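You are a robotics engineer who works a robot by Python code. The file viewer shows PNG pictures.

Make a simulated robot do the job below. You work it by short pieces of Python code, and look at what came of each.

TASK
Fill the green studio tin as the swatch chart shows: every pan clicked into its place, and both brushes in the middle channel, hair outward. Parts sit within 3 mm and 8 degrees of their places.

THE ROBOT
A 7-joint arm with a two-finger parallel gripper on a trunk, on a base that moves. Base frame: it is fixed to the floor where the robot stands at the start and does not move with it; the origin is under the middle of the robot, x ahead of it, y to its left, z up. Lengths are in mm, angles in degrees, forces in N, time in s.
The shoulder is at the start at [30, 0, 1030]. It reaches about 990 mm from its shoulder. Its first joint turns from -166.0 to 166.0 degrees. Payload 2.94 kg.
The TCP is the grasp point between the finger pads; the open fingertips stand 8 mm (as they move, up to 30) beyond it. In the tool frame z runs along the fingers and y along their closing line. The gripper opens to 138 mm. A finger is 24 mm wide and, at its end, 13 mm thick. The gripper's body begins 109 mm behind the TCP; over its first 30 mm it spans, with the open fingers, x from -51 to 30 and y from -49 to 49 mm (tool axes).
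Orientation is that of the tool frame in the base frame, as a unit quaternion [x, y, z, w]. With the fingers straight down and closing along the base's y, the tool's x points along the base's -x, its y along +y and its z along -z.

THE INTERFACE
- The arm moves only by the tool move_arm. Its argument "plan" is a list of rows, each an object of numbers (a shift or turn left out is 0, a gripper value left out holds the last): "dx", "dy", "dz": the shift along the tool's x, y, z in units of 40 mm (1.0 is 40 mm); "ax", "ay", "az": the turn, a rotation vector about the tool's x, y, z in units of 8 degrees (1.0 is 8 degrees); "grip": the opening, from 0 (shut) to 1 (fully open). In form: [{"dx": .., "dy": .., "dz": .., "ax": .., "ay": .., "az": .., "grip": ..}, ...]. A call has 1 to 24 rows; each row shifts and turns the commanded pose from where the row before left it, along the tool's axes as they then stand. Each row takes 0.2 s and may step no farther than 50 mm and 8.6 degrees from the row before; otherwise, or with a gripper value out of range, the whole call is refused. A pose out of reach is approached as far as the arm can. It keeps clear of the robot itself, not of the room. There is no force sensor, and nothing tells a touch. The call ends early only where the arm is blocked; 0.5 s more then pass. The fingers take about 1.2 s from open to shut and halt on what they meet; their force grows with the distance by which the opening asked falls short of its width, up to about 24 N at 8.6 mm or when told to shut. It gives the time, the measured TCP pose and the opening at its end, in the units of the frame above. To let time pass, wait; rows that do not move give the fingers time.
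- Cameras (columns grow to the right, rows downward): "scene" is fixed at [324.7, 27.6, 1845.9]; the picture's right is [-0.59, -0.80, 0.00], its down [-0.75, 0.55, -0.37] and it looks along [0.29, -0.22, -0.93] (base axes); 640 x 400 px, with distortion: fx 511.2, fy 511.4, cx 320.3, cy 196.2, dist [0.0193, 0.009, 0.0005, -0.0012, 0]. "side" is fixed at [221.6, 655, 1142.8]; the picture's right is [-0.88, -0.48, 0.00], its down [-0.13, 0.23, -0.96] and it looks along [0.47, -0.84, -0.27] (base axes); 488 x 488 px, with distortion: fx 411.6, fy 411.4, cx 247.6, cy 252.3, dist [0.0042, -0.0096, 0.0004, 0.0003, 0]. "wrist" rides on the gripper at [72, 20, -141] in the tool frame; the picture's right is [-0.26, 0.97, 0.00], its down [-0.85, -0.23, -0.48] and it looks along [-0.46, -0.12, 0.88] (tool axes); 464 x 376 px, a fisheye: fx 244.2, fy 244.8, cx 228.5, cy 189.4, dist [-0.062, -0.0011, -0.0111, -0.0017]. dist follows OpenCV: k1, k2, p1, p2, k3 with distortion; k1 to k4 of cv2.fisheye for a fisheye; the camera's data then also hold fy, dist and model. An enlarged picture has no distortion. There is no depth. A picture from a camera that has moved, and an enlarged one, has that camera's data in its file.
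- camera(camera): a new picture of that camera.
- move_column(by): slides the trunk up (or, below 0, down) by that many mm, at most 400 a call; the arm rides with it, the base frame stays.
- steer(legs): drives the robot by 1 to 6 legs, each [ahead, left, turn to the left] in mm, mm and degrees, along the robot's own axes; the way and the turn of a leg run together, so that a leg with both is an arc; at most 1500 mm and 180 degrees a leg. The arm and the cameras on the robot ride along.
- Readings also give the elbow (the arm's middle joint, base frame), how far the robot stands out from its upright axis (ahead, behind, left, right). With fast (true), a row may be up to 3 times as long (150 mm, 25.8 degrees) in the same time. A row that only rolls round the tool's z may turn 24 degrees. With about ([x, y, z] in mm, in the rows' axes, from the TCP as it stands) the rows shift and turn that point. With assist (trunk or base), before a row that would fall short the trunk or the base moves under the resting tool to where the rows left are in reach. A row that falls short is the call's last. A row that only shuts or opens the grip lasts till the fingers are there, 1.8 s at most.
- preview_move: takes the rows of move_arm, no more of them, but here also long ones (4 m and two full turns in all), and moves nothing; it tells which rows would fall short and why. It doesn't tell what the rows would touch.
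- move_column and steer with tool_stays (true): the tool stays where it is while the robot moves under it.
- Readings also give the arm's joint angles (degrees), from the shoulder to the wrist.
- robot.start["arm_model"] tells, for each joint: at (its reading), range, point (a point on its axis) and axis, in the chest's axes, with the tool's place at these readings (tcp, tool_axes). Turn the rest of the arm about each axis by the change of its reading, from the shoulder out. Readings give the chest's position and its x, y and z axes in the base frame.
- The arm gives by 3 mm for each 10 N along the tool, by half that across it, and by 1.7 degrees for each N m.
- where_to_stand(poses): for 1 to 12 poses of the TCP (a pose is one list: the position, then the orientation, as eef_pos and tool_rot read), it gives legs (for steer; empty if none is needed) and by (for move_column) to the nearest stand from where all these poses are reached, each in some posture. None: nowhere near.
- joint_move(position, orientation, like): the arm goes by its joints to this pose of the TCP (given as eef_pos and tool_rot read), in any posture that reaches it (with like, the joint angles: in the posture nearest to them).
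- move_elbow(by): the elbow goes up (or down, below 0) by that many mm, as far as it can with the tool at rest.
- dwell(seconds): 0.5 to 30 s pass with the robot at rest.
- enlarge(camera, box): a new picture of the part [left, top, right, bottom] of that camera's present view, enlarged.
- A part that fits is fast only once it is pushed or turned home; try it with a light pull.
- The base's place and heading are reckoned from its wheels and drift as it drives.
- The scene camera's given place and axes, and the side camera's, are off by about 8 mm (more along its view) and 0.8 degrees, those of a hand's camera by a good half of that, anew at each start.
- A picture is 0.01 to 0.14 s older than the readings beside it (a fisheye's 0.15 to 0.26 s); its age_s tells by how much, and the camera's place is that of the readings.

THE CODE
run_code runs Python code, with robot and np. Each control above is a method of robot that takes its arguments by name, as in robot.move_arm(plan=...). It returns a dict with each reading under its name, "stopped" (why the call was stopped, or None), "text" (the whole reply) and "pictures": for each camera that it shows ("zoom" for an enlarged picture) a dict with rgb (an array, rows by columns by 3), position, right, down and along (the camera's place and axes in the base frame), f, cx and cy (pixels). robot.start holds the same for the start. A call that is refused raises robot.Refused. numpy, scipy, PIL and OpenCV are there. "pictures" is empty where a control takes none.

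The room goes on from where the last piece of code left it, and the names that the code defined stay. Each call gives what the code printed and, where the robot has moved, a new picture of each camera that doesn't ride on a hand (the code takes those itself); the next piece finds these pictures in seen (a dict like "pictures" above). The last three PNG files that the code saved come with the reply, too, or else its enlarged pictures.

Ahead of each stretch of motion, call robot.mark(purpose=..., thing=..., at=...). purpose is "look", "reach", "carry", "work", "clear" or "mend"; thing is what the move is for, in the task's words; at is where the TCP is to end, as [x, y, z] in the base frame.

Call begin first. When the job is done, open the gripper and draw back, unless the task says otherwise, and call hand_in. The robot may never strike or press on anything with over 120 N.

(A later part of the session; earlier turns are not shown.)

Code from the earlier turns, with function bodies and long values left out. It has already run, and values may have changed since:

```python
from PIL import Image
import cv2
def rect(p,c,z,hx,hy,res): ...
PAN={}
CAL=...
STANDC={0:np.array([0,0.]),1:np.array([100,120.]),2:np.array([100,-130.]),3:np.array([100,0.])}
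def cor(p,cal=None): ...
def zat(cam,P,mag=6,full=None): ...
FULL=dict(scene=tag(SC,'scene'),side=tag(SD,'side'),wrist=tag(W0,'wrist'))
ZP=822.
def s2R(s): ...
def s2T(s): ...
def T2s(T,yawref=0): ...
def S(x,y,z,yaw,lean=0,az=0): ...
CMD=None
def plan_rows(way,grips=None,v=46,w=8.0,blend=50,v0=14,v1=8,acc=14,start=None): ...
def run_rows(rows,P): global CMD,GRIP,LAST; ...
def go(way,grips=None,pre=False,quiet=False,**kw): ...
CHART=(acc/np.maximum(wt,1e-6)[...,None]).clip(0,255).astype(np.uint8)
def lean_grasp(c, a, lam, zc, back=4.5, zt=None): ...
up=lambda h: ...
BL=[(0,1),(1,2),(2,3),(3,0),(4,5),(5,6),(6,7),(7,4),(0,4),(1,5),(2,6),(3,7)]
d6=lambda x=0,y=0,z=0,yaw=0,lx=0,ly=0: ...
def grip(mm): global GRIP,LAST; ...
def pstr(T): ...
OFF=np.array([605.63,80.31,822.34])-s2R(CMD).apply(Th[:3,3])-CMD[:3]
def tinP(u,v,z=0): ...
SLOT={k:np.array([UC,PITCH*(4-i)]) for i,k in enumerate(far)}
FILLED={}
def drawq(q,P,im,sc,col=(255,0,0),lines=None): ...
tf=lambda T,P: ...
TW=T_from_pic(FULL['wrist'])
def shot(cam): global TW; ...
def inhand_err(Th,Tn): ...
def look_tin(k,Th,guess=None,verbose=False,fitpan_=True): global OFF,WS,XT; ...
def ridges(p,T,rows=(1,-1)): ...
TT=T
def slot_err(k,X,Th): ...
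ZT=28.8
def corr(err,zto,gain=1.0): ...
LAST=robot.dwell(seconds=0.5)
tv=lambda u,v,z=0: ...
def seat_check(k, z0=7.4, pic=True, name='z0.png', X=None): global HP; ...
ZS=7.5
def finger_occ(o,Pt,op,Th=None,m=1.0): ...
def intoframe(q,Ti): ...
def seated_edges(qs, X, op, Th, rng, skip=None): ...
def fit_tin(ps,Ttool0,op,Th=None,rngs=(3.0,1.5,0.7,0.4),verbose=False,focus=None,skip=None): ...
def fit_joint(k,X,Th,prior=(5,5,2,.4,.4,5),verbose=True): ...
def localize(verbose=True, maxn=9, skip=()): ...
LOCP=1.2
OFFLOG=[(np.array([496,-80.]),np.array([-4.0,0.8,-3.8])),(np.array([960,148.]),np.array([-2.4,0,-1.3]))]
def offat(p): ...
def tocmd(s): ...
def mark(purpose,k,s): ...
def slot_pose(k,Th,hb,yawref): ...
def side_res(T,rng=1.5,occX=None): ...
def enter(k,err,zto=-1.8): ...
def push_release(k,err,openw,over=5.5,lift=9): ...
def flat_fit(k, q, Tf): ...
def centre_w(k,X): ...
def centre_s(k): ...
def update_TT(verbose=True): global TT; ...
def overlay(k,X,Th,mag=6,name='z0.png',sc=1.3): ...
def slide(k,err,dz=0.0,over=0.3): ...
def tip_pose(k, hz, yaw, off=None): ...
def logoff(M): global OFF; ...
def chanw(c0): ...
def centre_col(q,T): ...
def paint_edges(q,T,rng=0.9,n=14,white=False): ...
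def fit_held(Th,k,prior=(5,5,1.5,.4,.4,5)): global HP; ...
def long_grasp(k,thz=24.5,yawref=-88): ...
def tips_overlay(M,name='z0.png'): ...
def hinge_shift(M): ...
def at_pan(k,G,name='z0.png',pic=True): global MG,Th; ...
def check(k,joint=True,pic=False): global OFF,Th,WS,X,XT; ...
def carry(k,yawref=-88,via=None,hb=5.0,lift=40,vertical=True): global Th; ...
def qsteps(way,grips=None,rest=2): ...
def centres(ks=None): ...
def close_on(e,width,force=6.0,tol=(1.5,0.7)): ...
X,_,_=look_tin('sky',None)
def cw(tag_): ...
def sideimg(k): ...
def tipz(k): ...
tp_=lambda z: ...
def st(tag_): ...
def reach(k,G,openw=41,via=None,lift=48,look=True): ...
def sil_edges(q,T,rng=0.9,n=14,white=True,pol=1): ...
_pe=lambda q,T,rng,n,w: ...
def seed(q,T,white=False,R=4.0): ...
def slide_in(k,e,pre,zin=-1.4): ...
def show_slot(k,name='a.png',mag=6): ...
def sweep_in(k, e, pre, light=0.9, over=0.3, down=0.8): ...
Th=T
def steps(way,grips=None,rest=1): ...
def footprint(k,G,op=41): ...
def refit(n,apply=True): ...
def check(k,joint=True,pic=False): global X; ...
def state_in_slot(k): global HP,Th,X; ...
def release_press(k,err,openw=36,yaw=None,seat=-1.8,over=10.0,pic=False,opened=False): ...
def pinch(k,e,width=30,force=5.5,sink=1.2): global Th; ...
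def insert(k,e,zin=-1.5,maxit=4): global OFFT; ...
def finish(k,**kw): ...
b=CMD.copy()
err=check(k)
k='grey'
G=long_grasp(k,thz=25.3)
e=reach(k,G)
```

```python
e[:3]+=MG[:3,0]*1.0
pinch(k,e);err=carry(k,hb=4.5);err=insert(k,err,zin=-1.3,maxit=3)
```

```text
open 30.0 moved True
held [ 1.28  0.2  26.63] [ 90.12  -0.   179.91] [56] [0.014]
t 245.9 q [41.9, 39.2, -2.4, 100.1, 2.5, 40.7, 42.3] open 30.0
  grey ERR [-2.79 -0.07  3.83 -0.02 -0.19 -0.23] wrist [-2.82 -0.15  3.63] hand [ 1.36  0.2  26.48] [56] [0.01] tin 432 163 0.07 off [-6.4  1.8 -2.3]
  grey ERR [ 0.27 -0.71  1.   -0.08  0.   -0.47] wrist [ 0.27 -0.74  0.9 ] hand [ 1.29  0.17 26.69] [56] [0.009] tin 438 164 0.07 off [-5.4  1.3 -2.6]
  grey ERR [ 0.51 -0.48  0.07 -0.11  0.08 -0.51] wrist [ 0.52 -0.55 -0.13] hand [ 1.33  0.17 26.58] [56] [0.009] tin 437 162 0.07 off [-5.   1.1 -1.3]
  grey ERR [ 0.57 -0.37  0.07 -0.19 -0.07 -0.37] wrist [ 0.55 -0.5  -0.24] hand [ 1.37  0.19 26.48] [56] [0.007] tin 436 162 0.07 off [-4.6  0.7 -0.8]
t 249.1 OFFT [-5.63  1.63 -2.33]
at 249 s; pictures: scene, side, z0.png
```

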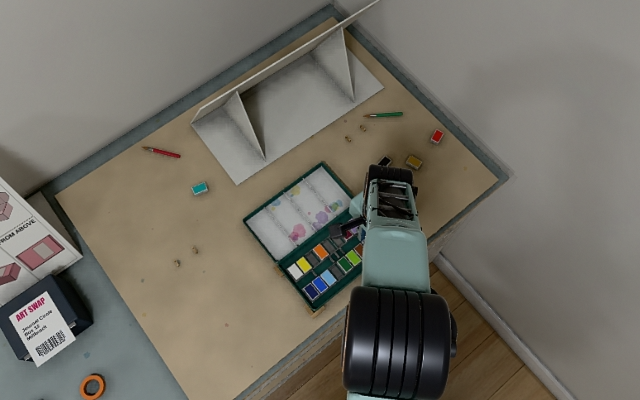

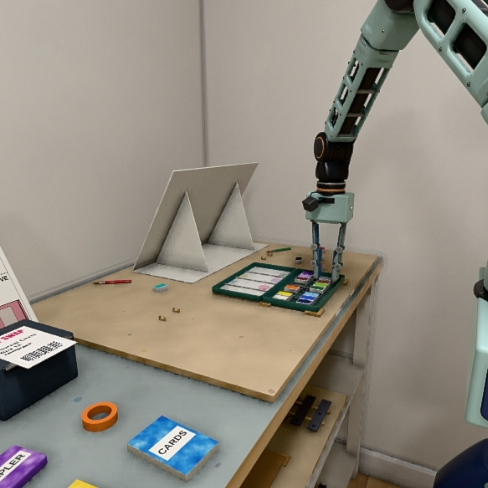

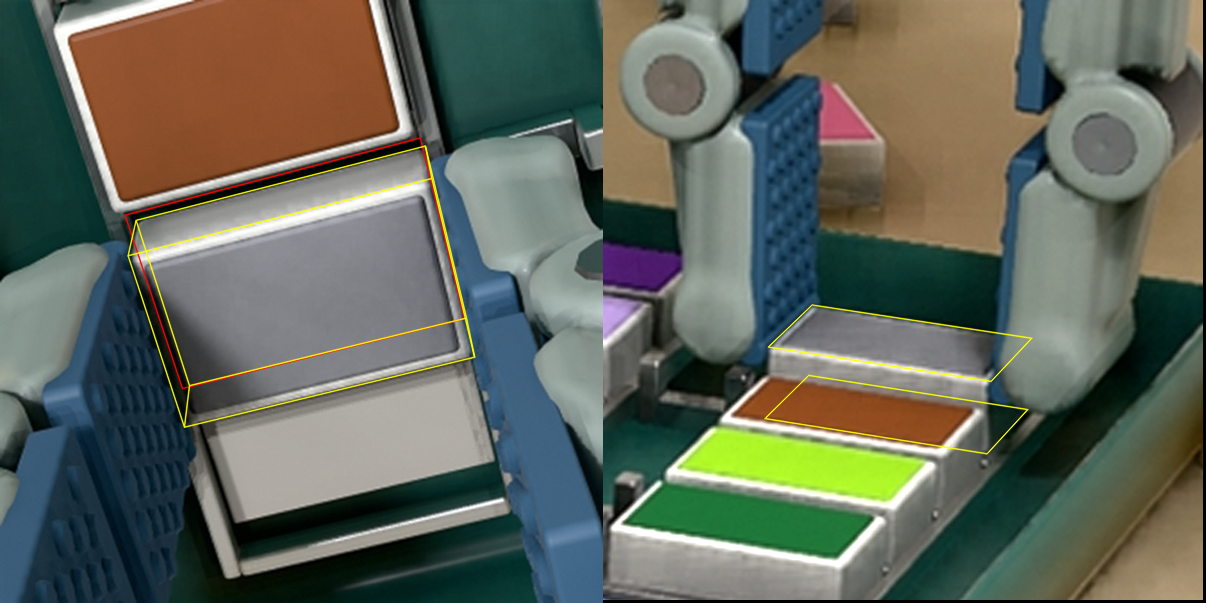

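```python
b=CMD.copy();qsteps([b+tv(-.2,.2,0.7),b+tv(-.35,.3,0.7),b+tv(-.35,.3,0)]);err=check(k)
if np.abs(err[:2]).max()<0.5 and err[2]<0.7:finish(k)
else:overlay(k,X,Th)
```

```text
grey ERR [ 0.08  0.37 -2.02 -0.11 -0.06 -0.56] wrist [ 0.07  0.28 -2.23] hand [ 1.33  0.18 26.57] [56] [0.009] tin 429 163 0.07 off [-4.7  1.3 -2.8]
grey free fit [-0.04 -0.   -2.85 -0.16  0.   -0.08] [56] [0.006] flat (array([-0.05, -0.02, -0.14]), 56, 0.007) tool [-25.28 -66.4   35.1 ] off [-4.09  1.72 -2.68]
pressed grey tip [ 1.48 -1.1  -2.72] give [ 1.4 -0.9  7.3] open 0.0
at 254 s; pictures: scene, side, z0.png
```

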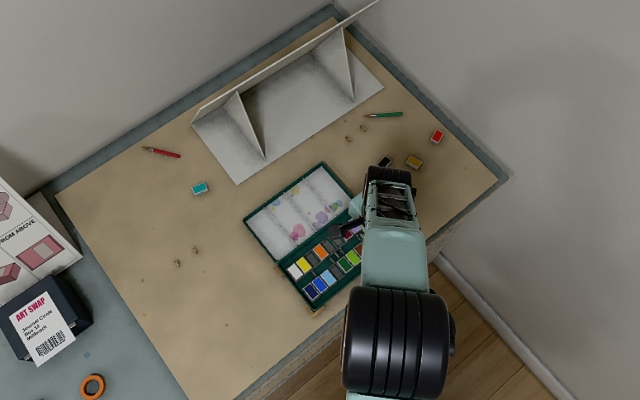

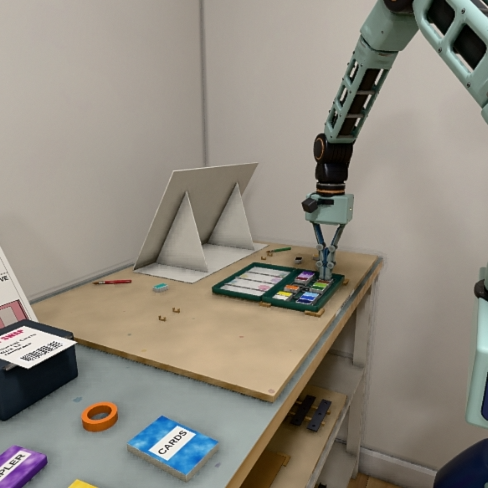

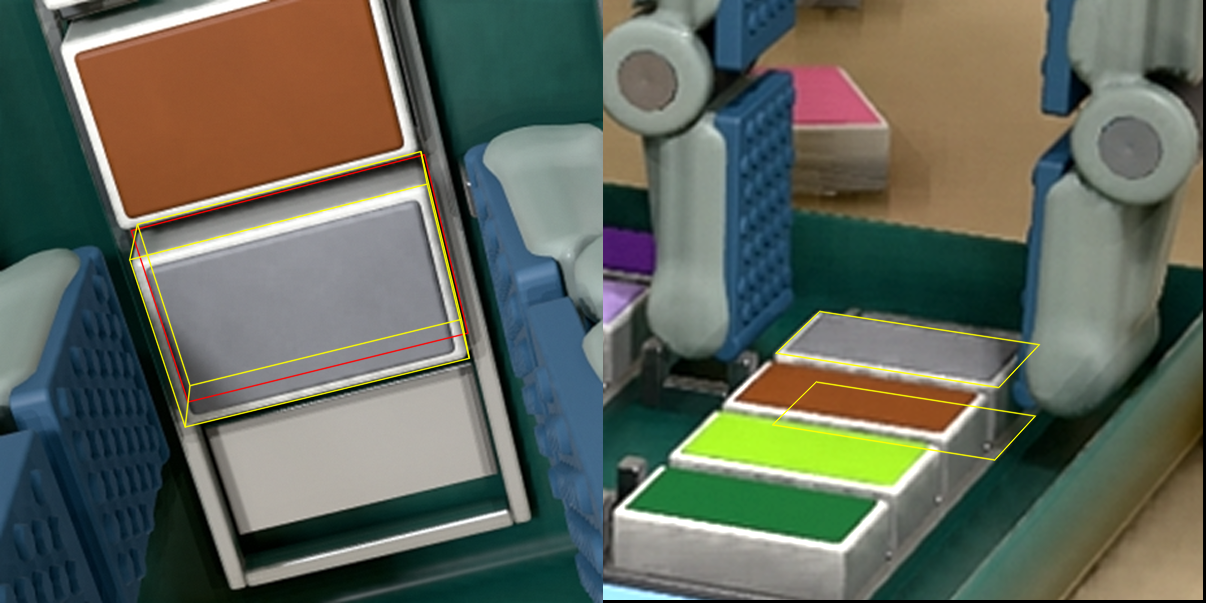

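```python
k='teal';print(PAN[k]['c'],PAN[k]['a'])
a=(PAN[k]['a']-90+90)%180-90
G=lean_grasp(PAN[k]['c'],a,15,ZP-0.4-4.8,back=9.0);print(G,s2R(G).as_matrix().round(2))
print(tf(s2T(G),[[12,0,ZT],[-12,0,ZT],[0,0,-250],[0,-63,-180],[-51,-49,-109]]))
Gc=tocmd(G);via=S(690,-30,930,-50,7,a)
go([CMD+up(48),via,Gc+up(42)+d6(-8),Gc],[None,41/138,None,None],pre=True,blend=[30,150,32],v1=3,acc=9);
```

```text
[821.82 -18.99] 78.16682311412336
[817.06 -17.99 849.38 -11.83  14.68  -3.08] [[-0.95  0.21  0.25]
 [ 0.2   0.98 -0.05]
 [-0.26  0.   -0.97]]
[[ 813.01  -17.14  818.46]
 [ 835.7   -21.89  824.67]
 [ 753.73   -4.72 1090.86]
 [ 758.54  -70.1  1023.25]
 [ 827.61  -70.26  967.87]]
17 every row is in reach
at 254 s; pictures: scene, side
```

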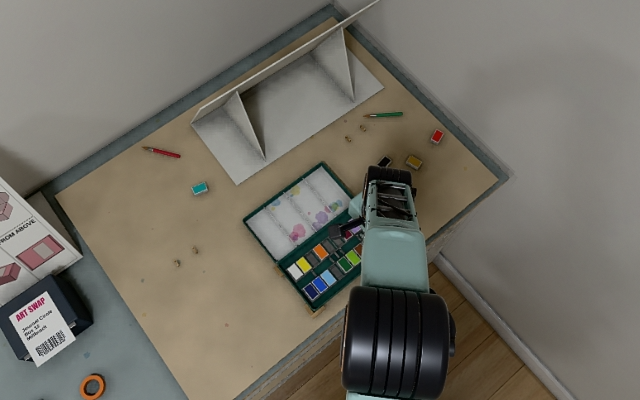

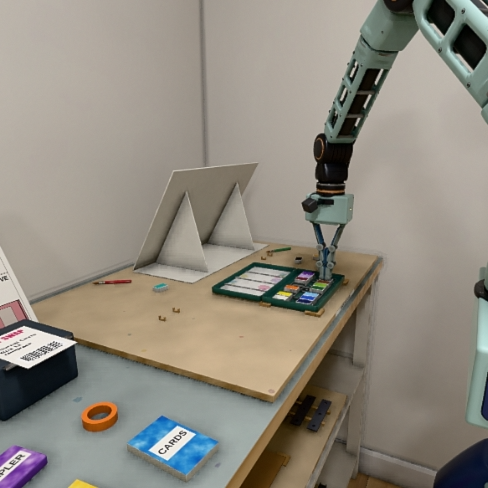

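```python
OFFLOG[2]=(np.array([800.,20]),np.array([-4.9,1.7,-2.8]))
via=S(690,15,925,-35,13,a)
Gc=tocmd(G);mark('reach',k,G)
rows,P=plan_rows([CMD+up(48),via,Gc+up(36)+d6(-8,2),Gc],[None,41/138,None,None],blend=[30,110,28],v1=3,acc=9)
Ps=np.array([tf(s2T(p[:6]),[[-60,-65,-109],[-60,-65,-200],[-50,-50,-330]]) for p in P]);print(Ps[8:].round().reshape(-1,9))
rows.append(dict(grip=41/138));P=np.vstack([P,P[-1]]);print(robot.preview_move(plan=rows)['text'])
```

```text
[[ 664. -101. 1030.  646.  -97. 1119.  622.  -73. 1246.]
 [ 705.  -83. 1029.  685.  -79. 1118.  656.  -55. 1244.]
 [ 752.  -79. 1024.  730.  -74. 1112.  697.  -50. 1237.]
 [ 794.  -84. 1016.  772.  -79. 1104.  735.  -55. 1228.]
 [ 824.  -87. 1004.  801.  -82. 1092.  762.  -59. 1215.]
 [ 834.  -89.  987.  811.  -84. 1075.  772.  -60. 1198.]
 [ 837.  -89.  976.  814.  -84. 1064.  775.  -61. 1187.]
 [ 838.  -89.  973.  815.  -85. 1061.  775.  -61. 1184.]]
every row is in reach
at 254 s; pictures: scene, side
```

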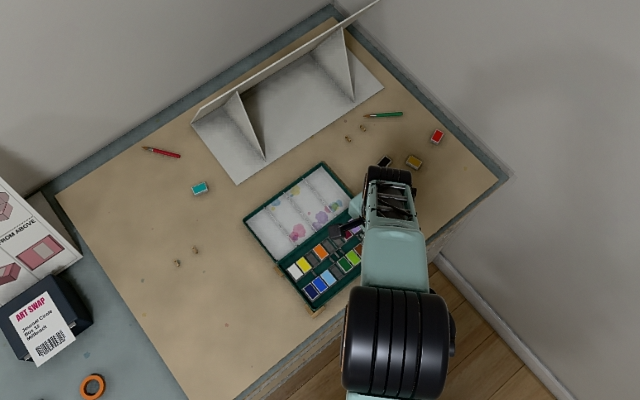

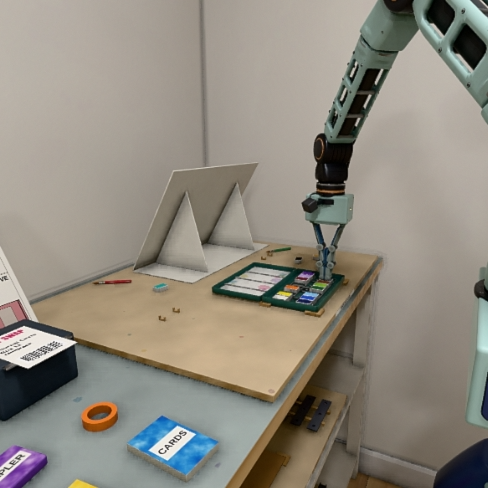

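```python
M=TT@XT;B=zat('side',tf(M,[[0,0,-200]])[0],mag=2.6);s=2;im=cv2.resize(B['rgb'],None,fx=s,fy=s,interpolation=cv2.INTER_CUBIC)
def box(x0,x1,y0,y1,z0,z1):return np.array([[x0,y0,z0],[x1,y0,z0],[x1,y1,z0],[x0,y1,z0],[x0,y0,z1],[x1,y0,z1],[x1,y1,z1],[x0,y1,z1]],float)
drawq(cor(B),tf(M,box(-33,33,-50,50,-109,-175)),im,s,(255,0,0),BL)
t=np.linspace(0,2*np.pi,24,endpoint=False)
for z,r in((-200,40),(-240,42),(-290,45),(-340,55)):drawq(cor(B),tf(M,np.c_[r*np.cos(t),r*np.sin(t),0*t+z]),im,s,(255,255,0),[(i,(i+1)%24) for i in range(24)])
Image.fromarray(im).save('a.png')
q=cor(zat('scene',tf(M,[[0,0,-150]])[0],mag=4));im=cv2.resize(q['rgb'],None,fx=1.5,fy=1.5,interpolation=cv2.INTER_CUBIC);drawq(q,tf(M,box(-33,33,-50,50,-109,-175)),im,1.5,(255,0,0),BL);Image.fromarray(im).save('b.png')
print(CHART)
```

```text
[[[139 133 120]
  [140 133 121]
  [139 133 121]
  ...
  [173 169 158]
  [173 168 158]
  [186 182 170]]

 [[139 133 121]
  [140 133 121]
  [140 134 122]
  ...
  [173 169 158]
  [179 175 164]
  [191 186 174]]

 [[143 136 124]
  [144 137 125]
  [144 137 125]
  ...
  [173 168 157]
  [188 183 172]
  [187 182 168]]

 ...

 [[109 107 101]
  [109 108 102]
  [110 109 103]
  ...
  [123 114 101]
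  [120 112 100]
  [122 114  99]]

 [[109 108 101]
  [110 108 102]
  [110 109 103]
  ...
  [123 115 100]
  [121 113  98]
  [121 113 100]]

 [[109 108 102]
  [110 109 103]
  [109 108 103]
  ...
  [124 114 101]
  [121 112  98]
  [121 114 100]]]
at 254 s; pictures: a.png, b.png
```

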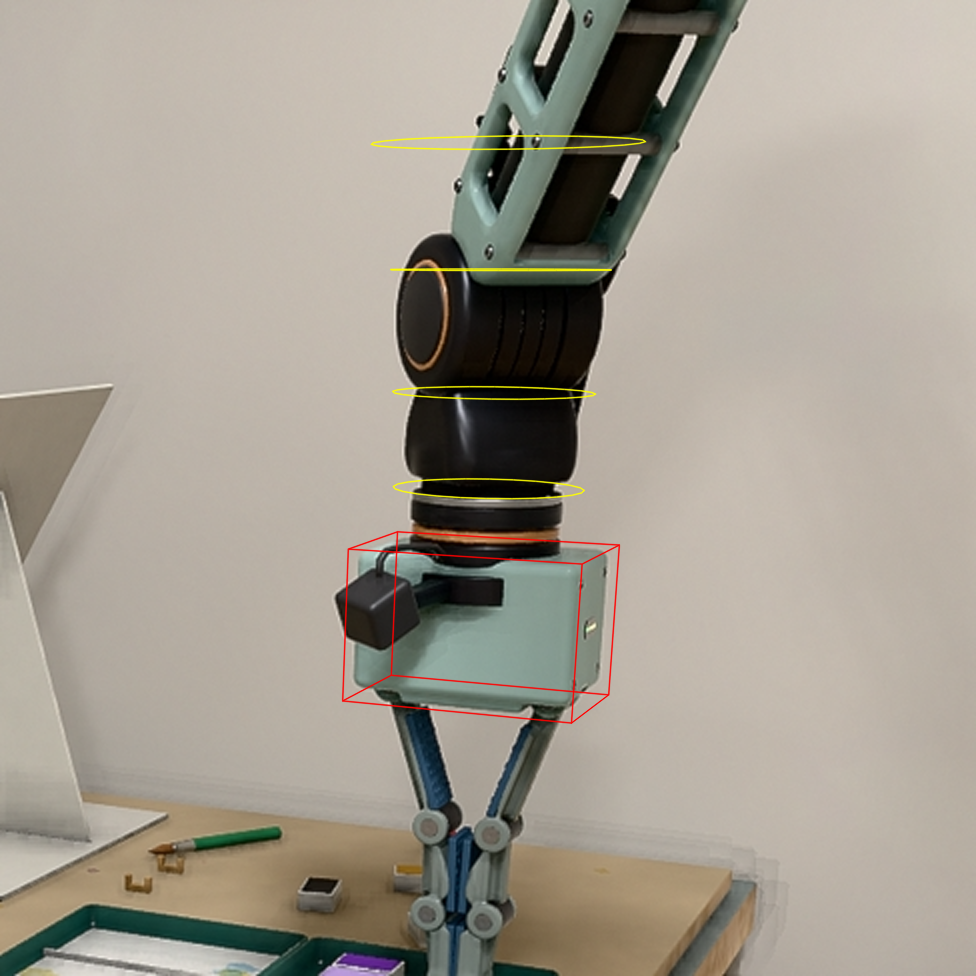

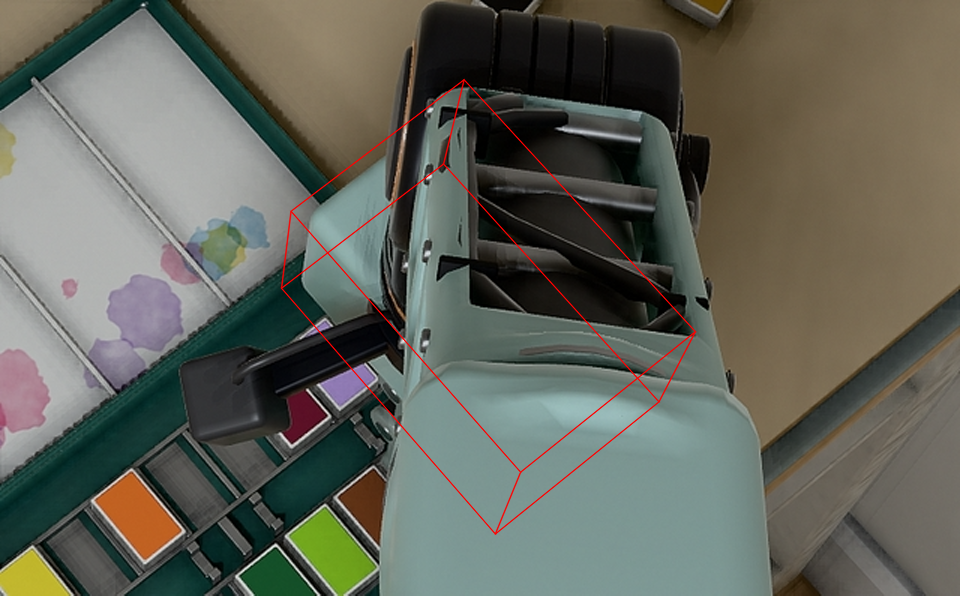

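```python
r=run_rows(rows,P);print('t',r['clock'],'q',r['joint angles'],'open',r['opening'])
e=at_pan(k,G);update_TT();centres()
print('target in hand',tf(np.linalg.inv(s2T(G)),[np.r_[PAN[k]['c'],ZP]]))
```

```text
t 257.7 q [18.9, 58.7, 14.2, 66.4, -18.2, 41.6, 11.2] open 41.5
teal v [ 0.36 -0.43 -0.59] hinge [array([-1. ,  1.5]), array([0. , 1.5])] size z 25.7 [56] [0.017] | hand err [ 2.24 -3.38 -0.91 -0.33  0.17 -0.19] in hand [ 4.61  2.91 24.46]
tin moved [0.37 0.18] 0.08 n 418 124
  centres: brown [ 0.08  0.07 -0.12]; green [-0.08  0.39 -0.16]; orange [0.08 0.1  0.25]; yellow [ 0.13  0.11 -0.17]; sky [0.1  0.09 0.06]; wine [ 0.14 -0.03  0.07]; purple [ 0.06 -0.03  0.12]; lav [ 0.1   0.03 -0.14]; lime [ 0.1  -0.   -0.25]; blue [ 0.06  0.1  -0.07]; grey [ 0.12 -0.03 -0.2 ]
target in hand [[ 1.96  0.   26.11]]
at 258 s; pictures: scene, side, z0.png
```

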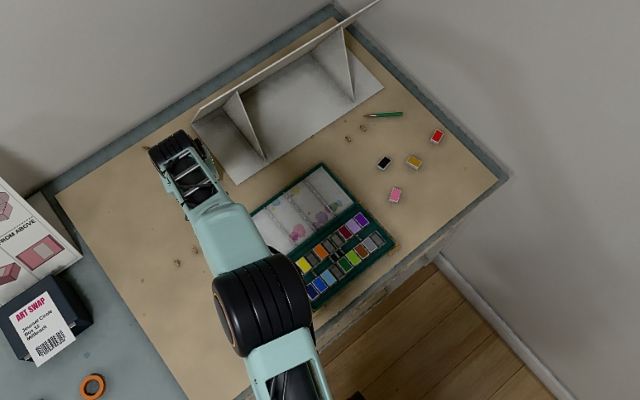

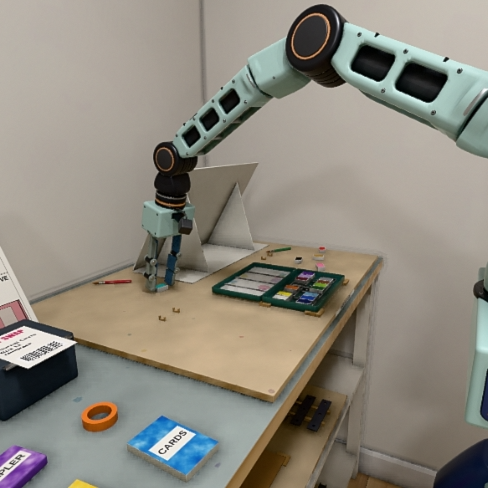

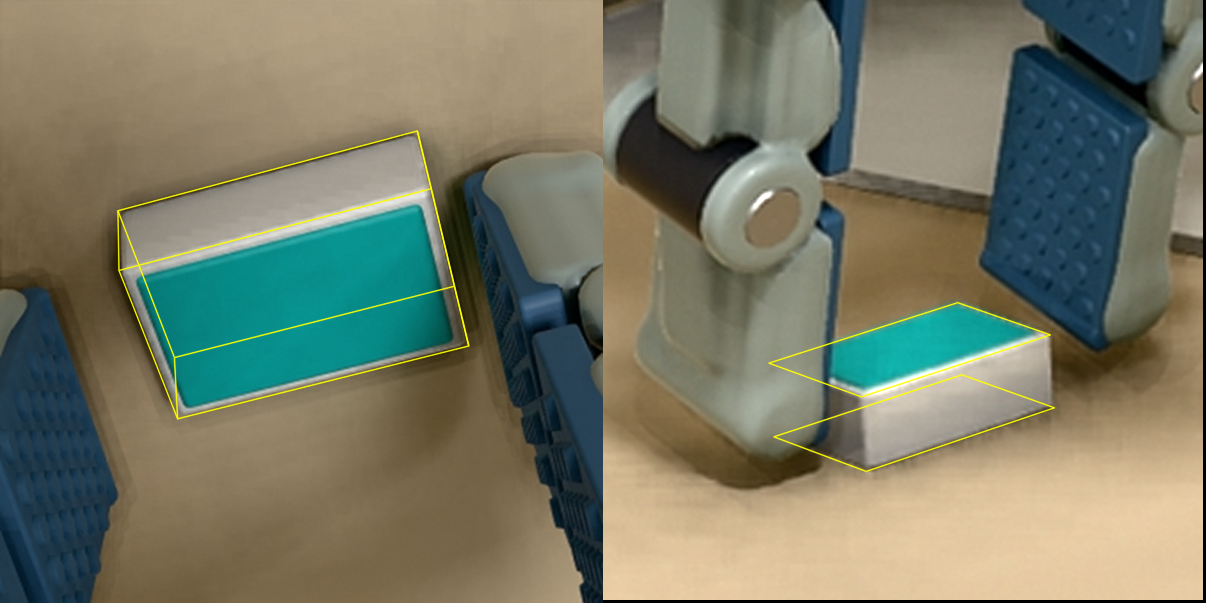

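```python
d=-e*0.8;d[2]=0.3;d[3:]=0
qsteps([CMD+d*0.6,CMD+d],[None,35/138],rest=0);grip(24.5);print(LAST['opening'])
FULL['wrist']=shot('wrist');T=Th.copy();T[:3,3]=[2.2,0.2,25.7]
Th,i=fit_held(T,k,prior=(5,5,1.0,.3,.3,5));print('held',Th[:3,3],pstr(Th)[3:],i['n'],i['med'])
M=localize(skip=(k,));overlay(None,np.linalg.inv(TT)@M,Th)
Gs,Th2=slot_pose(k,Th,4.5,-88);print(Gs,tf(np.linalg.inv(TT)@s2T(Gs),[[12,0,29.3],[-12,0,29.3]]))
```

```text
30.1
held [ 1.64  0.22 27.21] [  89.97    0.03 -164.3 ] [56] [0.007]
loc n 0 rms None v [0. 0. 0. 0. 0. 0.] true-cmd [-3.52  0.17 -1.88 -0.12  0.12 -0.24]
[ 497.22 -139.61  862.36  -87.92    0.55  -15.69] [[-26.11  31.41  10.08]
 [-26.12   8.3   16.58]]
at 259 s; pictures: scene, side, z0.png
```

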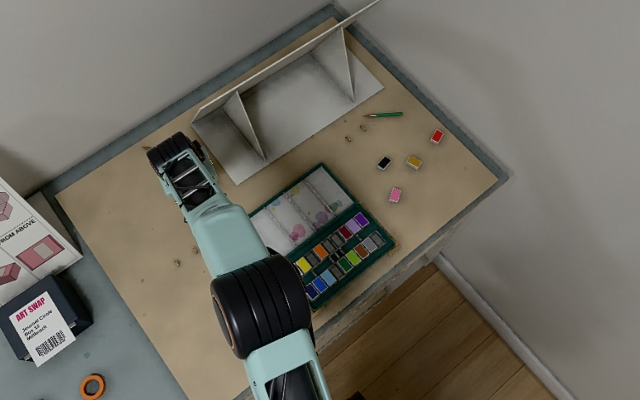

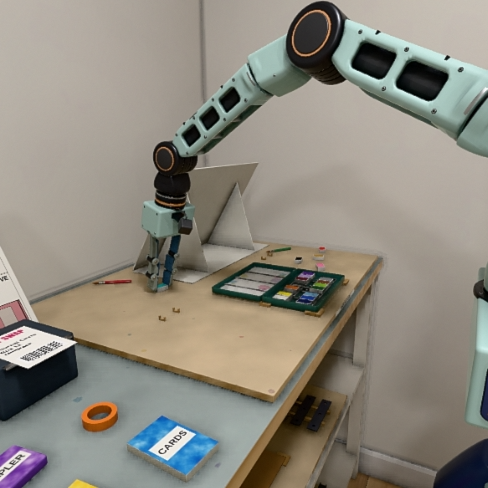

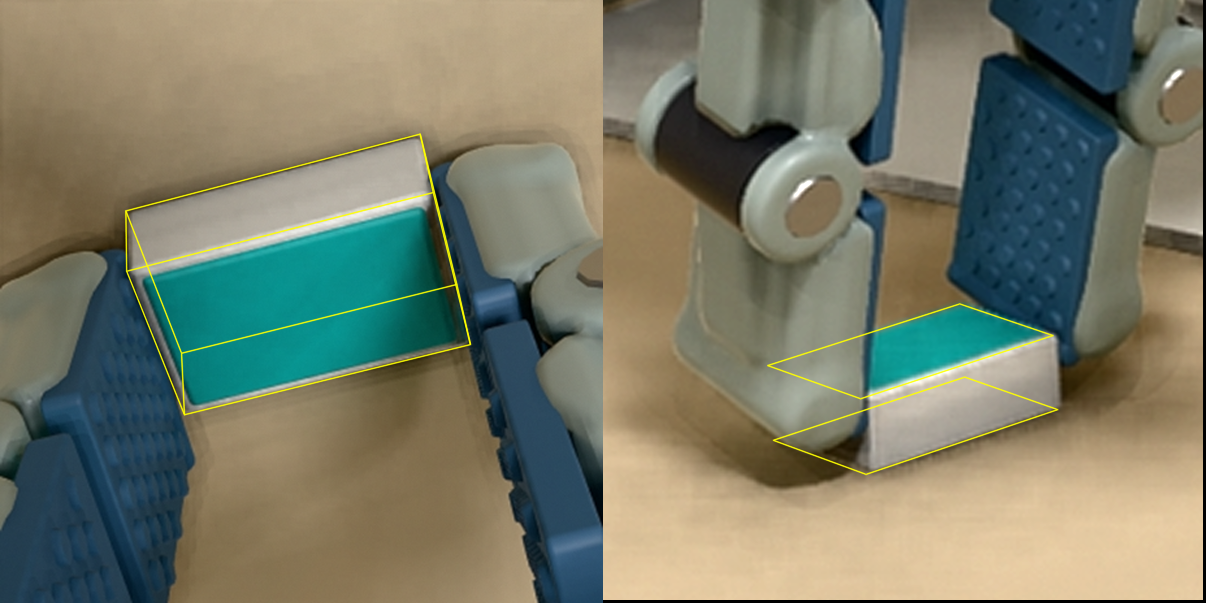

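```python
OFFT=np.array([-4.7,1.7,-1.9])
err=carry(k,hb=5.0,vertical=False,via=S(700,-30,915,-35,14,-35));overlay(k,X,Th)
```

```text
t 262.7 q [9.8, 31.4, -19.6, 120.9, -10.3, 22.1, 71.4] open 30.1
  teal ERR [ 0.97 -1.01  5.62 -0.09 -0.   -0.31] wrist [ 0.85 -1.74  4.67] hand [ 1.96  0.24 26.49] [56] [0.007] tin 309 130 0.05 off [-3.6  0.4 -1.9]
at 263 s; pictures: scene, side, z0.png
```

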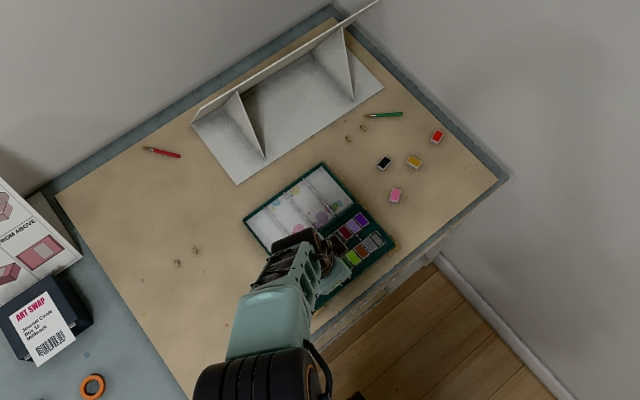

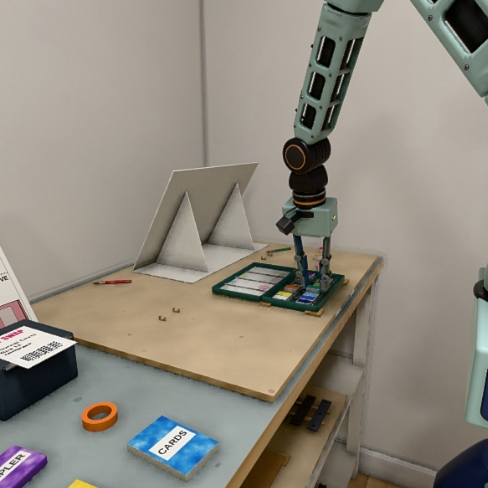

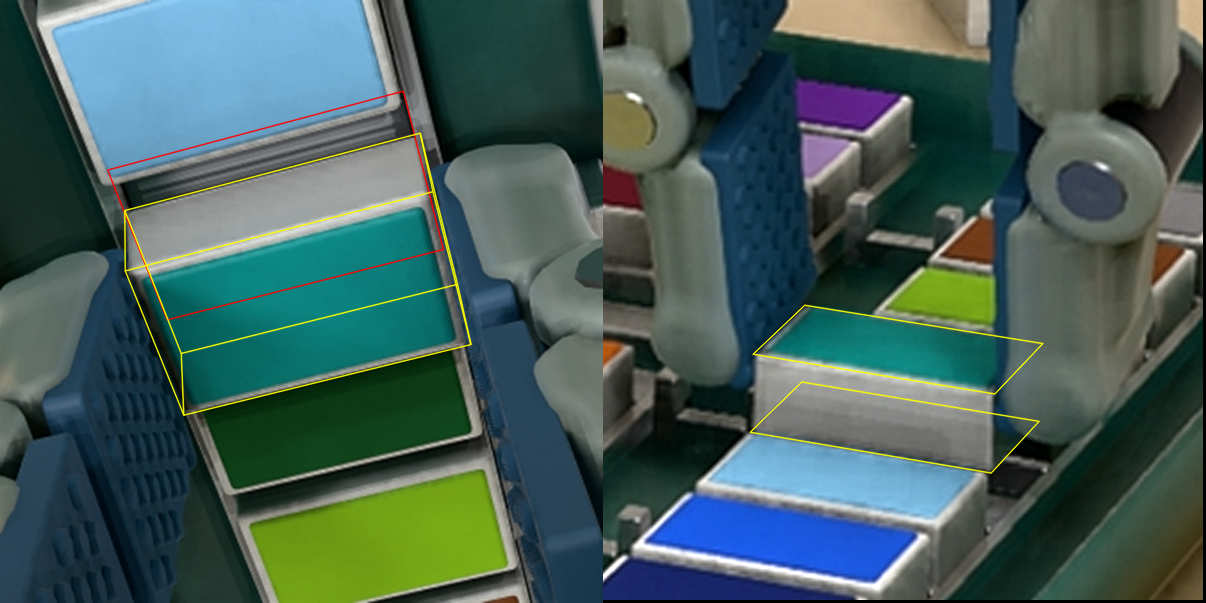

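```python
err[1]-=0.15;err=insert(k,err,zin=-1.5,maxit=2)
```

```text
teal ERR [-1.97 -0.95  1.78 -0.03 -0.28 -0.28] wrist [-2.11 -1.76  0.74] hand [ 2.    0.25 26.39] [56] [0.006] tin 303 126 0.04 off [-5.9 -0.6 -1.7]
  teal ERR [ 0.17  0.96 -1.81  0.08 -0.25 -0.39] wrist [-0.01 -0.21 -3.31] hand [ 2.21  0.3  25.83] [56] [0.007] tin 287 119 0.06 off [-5.   0.5 -2.5]
t 265.3 OFFT [-4.83  0.24 -2.03]
at 265 s; pictures: scene, side, z0.png
```

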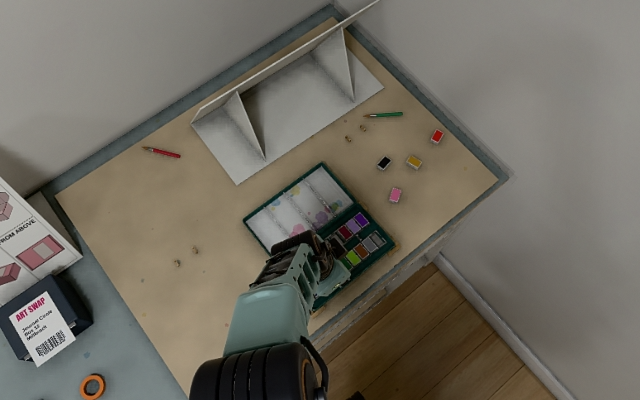

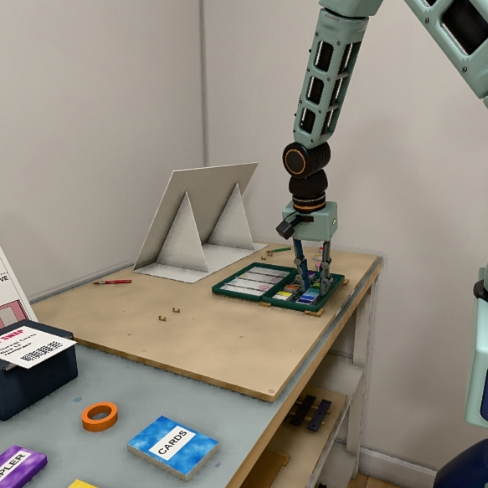

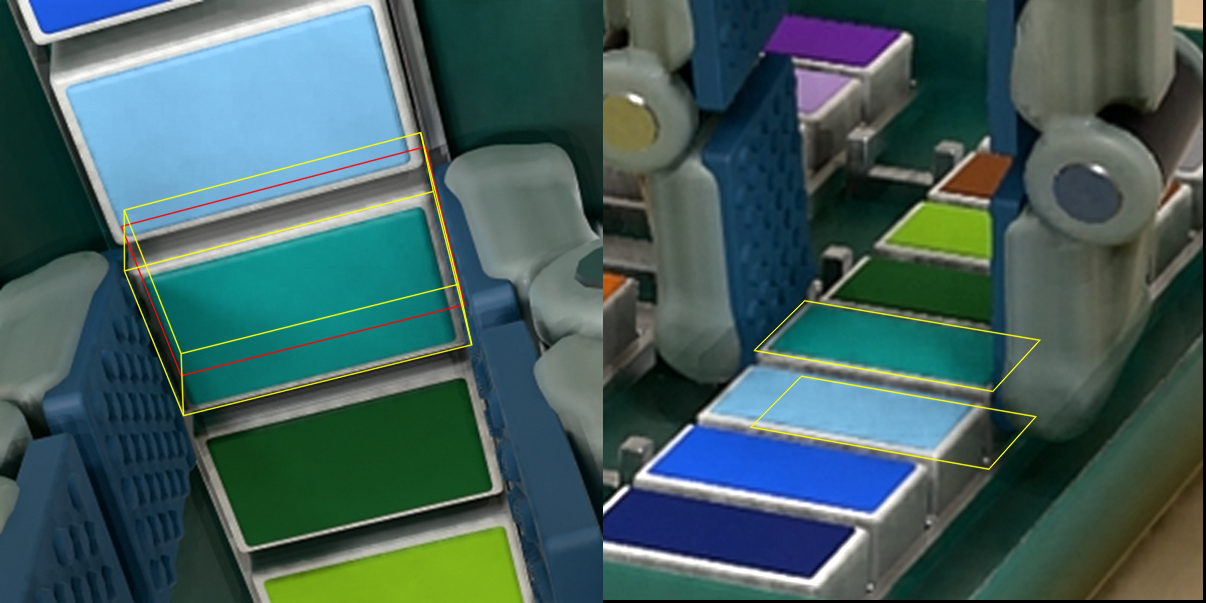

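```python
grip(36);state_in_slot(k);s=slot_err(k,X,Th)
assert s[2]<-1.9 and np.abs(s[:2]).max()<0.9
CORN=np.array([11.0,0,29.5])
def corner_pose(k,hz,ori,dv=2.5,off=None):
    off=OFFT if off is None else off
    s=ori.copy();R=s2R(s);side=np.sign((TT[:3,:3].T@R.apply([1,0,0]))[1])
    s[:3]=tinP(SLOT[k][0],SLOT[k][1]+side*dv,ZS+hz)-R.apply(CORN)-off;return s
def press_corner(k,ori,shut=True,over=10.5):
    mark('work',k,corner_pose(k,0,ori,off=np.zeros(3)))
    H=corner_pose(k,2.5,ori);a=CMD.copy();A=a.copy();A[2]=H[2]
    if shut:way=[(a+A)/2+up(1),A*0.6+H*0.4,H,H,H];gr=[None,None,None,0,0]
    else:way=[(a+A)/2,A+up(1.5),(A+H)/2+up(2),H];gr=[None]*4
    way+=[corner_pose(k,h,ori) for h in(-1.5,-6.5,-over,-over)];gr+=[0]*4
    qsteps(way,gr,rest=1);FILLED[k]=ZS
    X,_,_=look_tin(k,None);tp=tf(X,[CORN])[0]-np.r_[SLOT[k],ZS];print('pressed',k,'corner',tp,'give',(OFF-OFFT).round(1),'open',LAST['opening'])
    overlay(k,X,None,name='z1.png');return X
ORI=CMD.copy();X=press_corner('teal',ORI)
```

```text
teal free fit [ 0.23 -0.14 -3.8   0.01 -0.09  0.28] [56] [0.006] flat (array([ 0.31,  0.43, -0.04]), 56, 0.078) tool [-25.44  28.24  34.84] off [-4.42  0.78 -1.7 ]
pressed teal corner [ 0.52  2.7  -2.56] give [0.5 0.4 8. ] open 0.0
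at 269 s; pictures: scene, side, z0.png, z1.png
```

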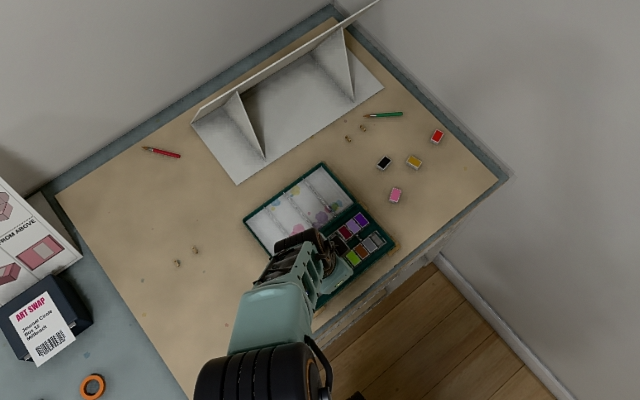

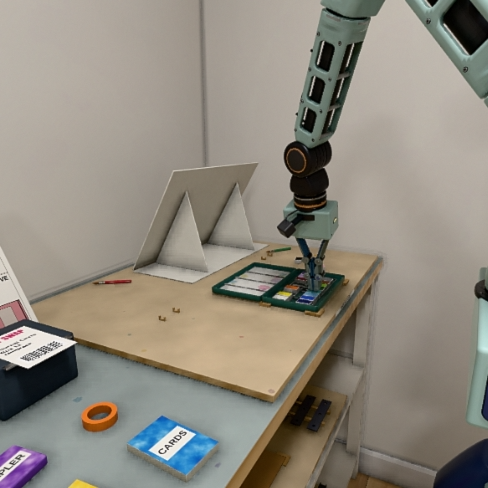

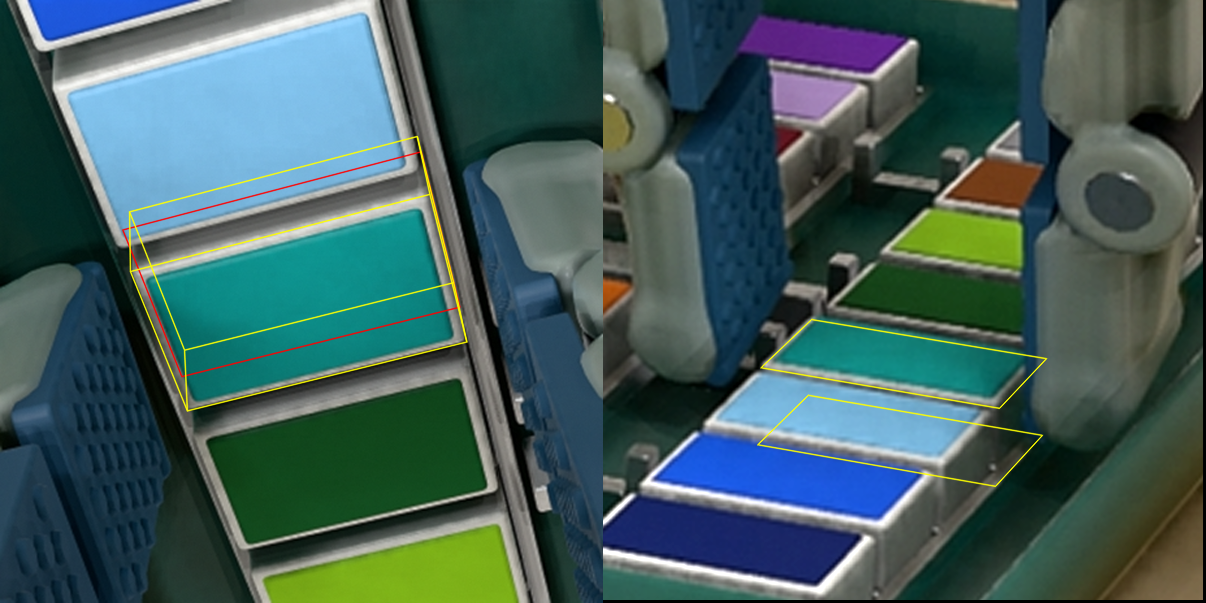

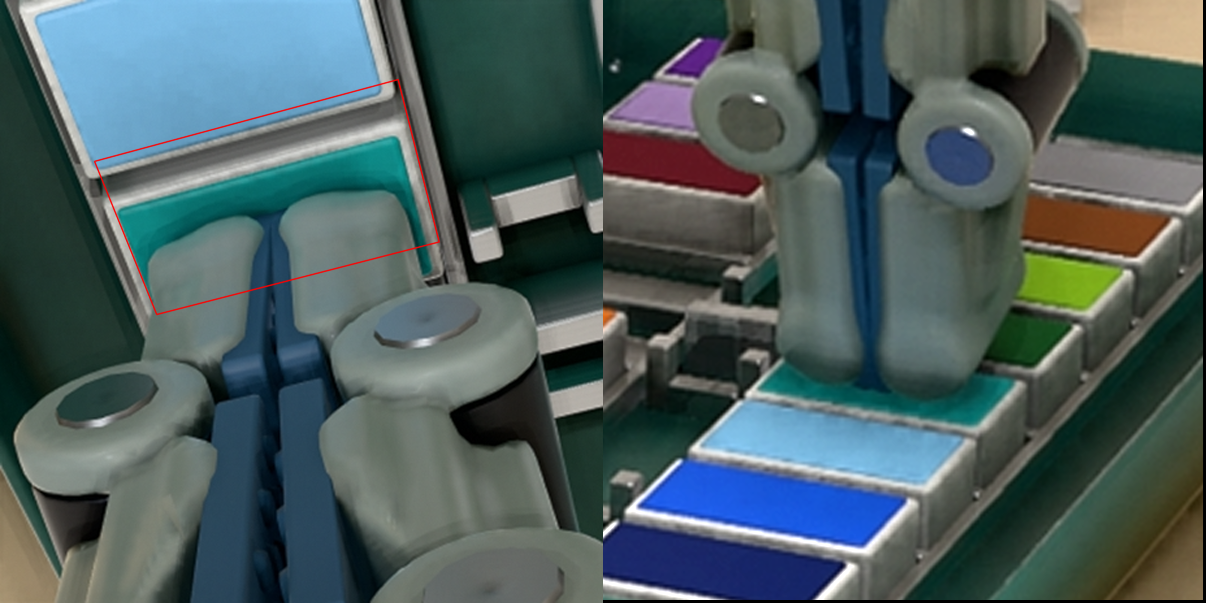

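```python
X=press_corner('green',ORI,shut=False)
for n in('teal','sky','blue'):print(n,centre_w(n,X))
```

```text
pressed green corner [ 0.65  4.67 -2.44] give [0.5 2.3 8.1] open 0.0
teal (array([-0.13, -0.03, -0.06]), 56, 0.027)
sky (array([-0.11,  0.05, -0.03]), 56, 0.006)
blue (array([-0.06,  0.02, -0.12]), 56, 0.018)
at 271 s; pictures: scene, side, z1.png
```

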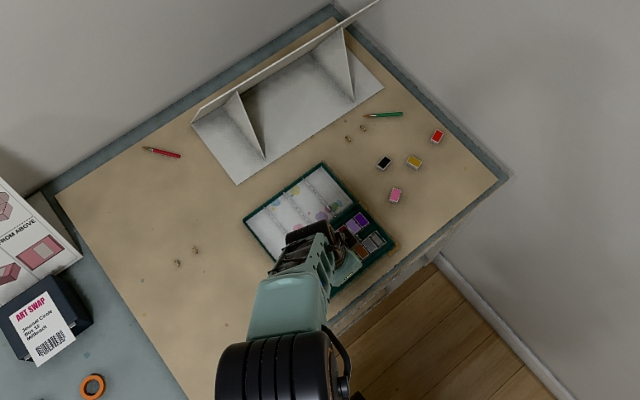

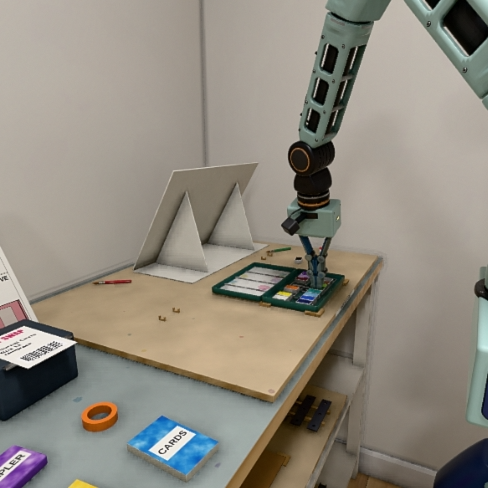

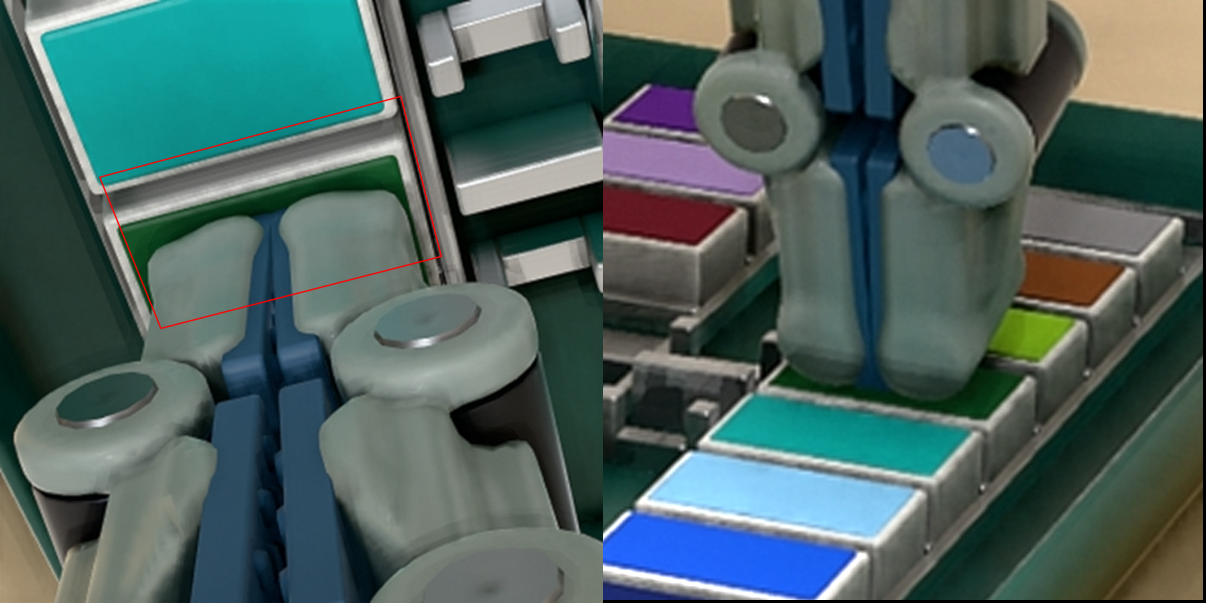

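```python
print(LAST['text'])
q=cor(zat('scene',[420,-150,800],mag=2));R_=rect(q,(430,-230),805,120,420,1.0);Image.fromarray(R_.astype(np.uint8)).save('a.png')
print(CAL['stand'],STANDC)
```

```text
clock: 270.9
eef_pos: [499.9, -164.2, 858.3]
tool_rot: [0.689, 0.711, -0.095, 0.1]
opening: 0.0
joint angles: [15.5, 33.2, -16.8, 118.5, -11.7, 21.5, 69.8]
elbow: [345.5, 49.0, 1406.5]
joints allow a turn about the tool's z of: [170.0, -290.0]
trunk travel left (down, up): [-340.0, 114.0]
robot x, y, heading: [103.8, 114.4, 0.4]
stands out: [446.0, 283.0, 283.0, 301.0]
chest position: [100.3, 118.6, 1119.9]
chest axes: [[1.0, 0.0009, 0.0013], [-0.0009, 1.0, -0.001], [-0.0013, 0.001, 1.0]]
{0: array([-1.8 , -1.29,  0.12]), 1: array([0., 0., 0.]), 2: array([ 0., -0., -0.]), 3: array([ 0., -0., -0.])} {0: array([0., 0.]), 1: array([100., 120.]), 2: array([ 100., -130.]), 3: array([100.,   0.])}
at 271 s; pictures: a.png
```

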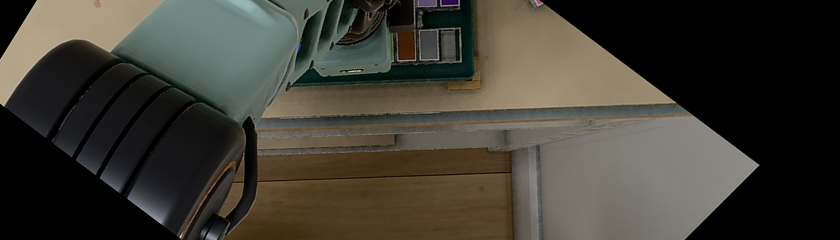

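```python
k='ochre';Go=lean_grasp(PAN[k]['c'],PAN[k]['a']-90,13,ZP-0.4-4.6,back=9.0);print(Go)
H=CMD+d6(35,-5,62);H[3:]=Go[3:]
mark('clear','green',H)
go([CMD+up(30),H],[None,41/138],blend=25,v0=10,v1=10,acc=8)
FULL['wrist']=shot('wrist');print('TW-CMD',T2s(TW,CMD[3])-CMD)
Tb=TW.copy();CMDb=CMD.copy();cb=np.array(LAST['chest position']);
mark('reach',k,Go)
LAST=robot.steer(legs=[[2,-265,0]]);print(LAST['text'])
```

```text
[ 589.87 -430.47  849.42  -70.22    4.4   -12.23]
t 272.8 n 7 cmd [ 538.29 -172.71  913.23  -70.22    4.4   -12.23] err [-2.69  4.61 -0.53  0.06  0.24 -0.14] open 41.2 q [25.5, 27.5, -6.6, 112.8, -10.4, 30.0, 47.8] chest [102.1, 117.1, 1120.9]
TW-CMD [-4.65  3.78 -0.92 -0.11  0.06  0.  ]
clock: 275.6
eef_pos: [537.3, -438.9, 913.1]
tool_rot: [0.571, 0.813, -0.065, 0.095]
opening: 41.2
joint angles: [25.5, 27.4, -6.5, 112.8, -10.3, 30.0, 47.8]
elbow: [310.5, -240.5, 1424.0]
trunk travel left (down, up): [-340.0, 113.0]
robot x, y, heading: [101.0, -151.1, 0.1]
stands out: [479.0, 283.0, 283.0, 316.0]
chest position: [103.7, -151.9, 1120.3]
chest axes: [[1.0, 0.001, 0.0002], [-0.001, 1.0, 0.0004], [-0.0002, -0.0004, 1.0]]
at 276 s; pictures: scene, side
```

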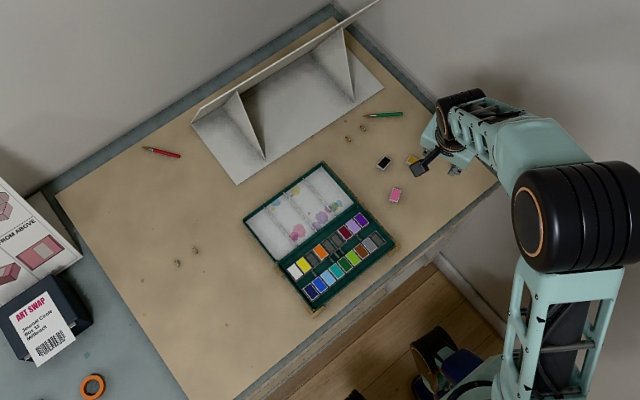

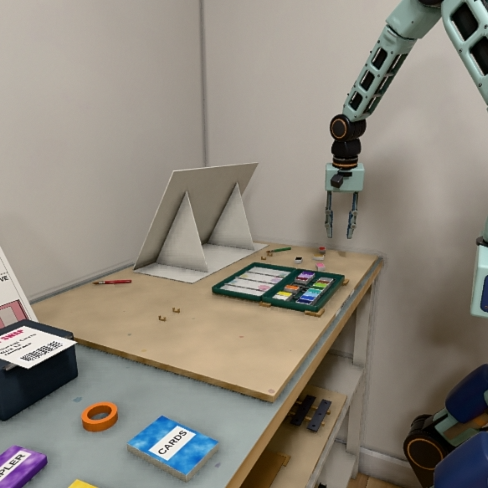

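```python
STAND=2;STANDC[2]=np.array([101.,-151.]);FULL['wrist']=shot('wrist')
D=TW@np.linalg.inv(Tb);CMD=T2s(D@s2T(CMDb),CMDb[3]);CMD[3:]=CMDb[3:]+np.r_[pstr(D)[3],0,0];print(pstr(D),CMD)
update_TT();centres()
for n in('pink','black','ochre','red'):
    try:refit(n,False)
    except Exception as ex:print(n,ex)
print(LOCP);_l=LOCP;LOCP=8;M=localize();LOCP=_l
print(pstr(M@np.linalg.inv(TW)));Image.fromarray(cv2.resize(FULL['wrist']['rgb'],None,fx=2,fy=2)).save('a.png')
```

```text
[   4.85 -271.39   -0.12    0.01   -0.13   -0.04] [ 541.08 -443.4   914.45  -70.21    4.4   -12.23]
tin moved [-0.11  0.33] -0.05 n 385 116
  centres: navy [ 0.02  0.16 -0.02]; brown [ 0.06  0.04 -0.13]; green [ 0.09  0.   -0.13]; orange [0.06 0.08 0.18]; yellow [ 0.13  0.06 -0.2 ]; sky [0.08 0.06 0.06]; white [0.13 0.06 0.07]; wine [ 0.12 -0.05  0.06]; purple [-0.   -0.07  0.15]; lav [ 0.1  -0.09 -0.04]; lime [ 0.09 -0.02 -0.22]; blue [ 0.05  0.09 -0.07]; grey [ 0.1  -0.05 -0.17]; teal [ 0.07  0.09 -0.  ]
pink [-0.04 -0.07] -0.15436165325175466 [56] [0.059]
black [ 0.03 -0.04] 0.1426578914202139 [56] [0.073]
ochre [-0.04  0.04] 0.014871137286391445 [32] [0.044]
red [ 1.57 -0.22] -4.510674501903537 [12] [0.107]
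1.2
loc n 3 rms 0.07 v [-1.55 -1.55 -1.22  0.06  0.01  0.1 ] true-cmd [-6.17  2.23 -2.15 -0.23  0.13 -0.04]
[-1.26 -0.49 -0.87 -0.11  0.04  0.  ]
at 276 s; pictures: a.png
```

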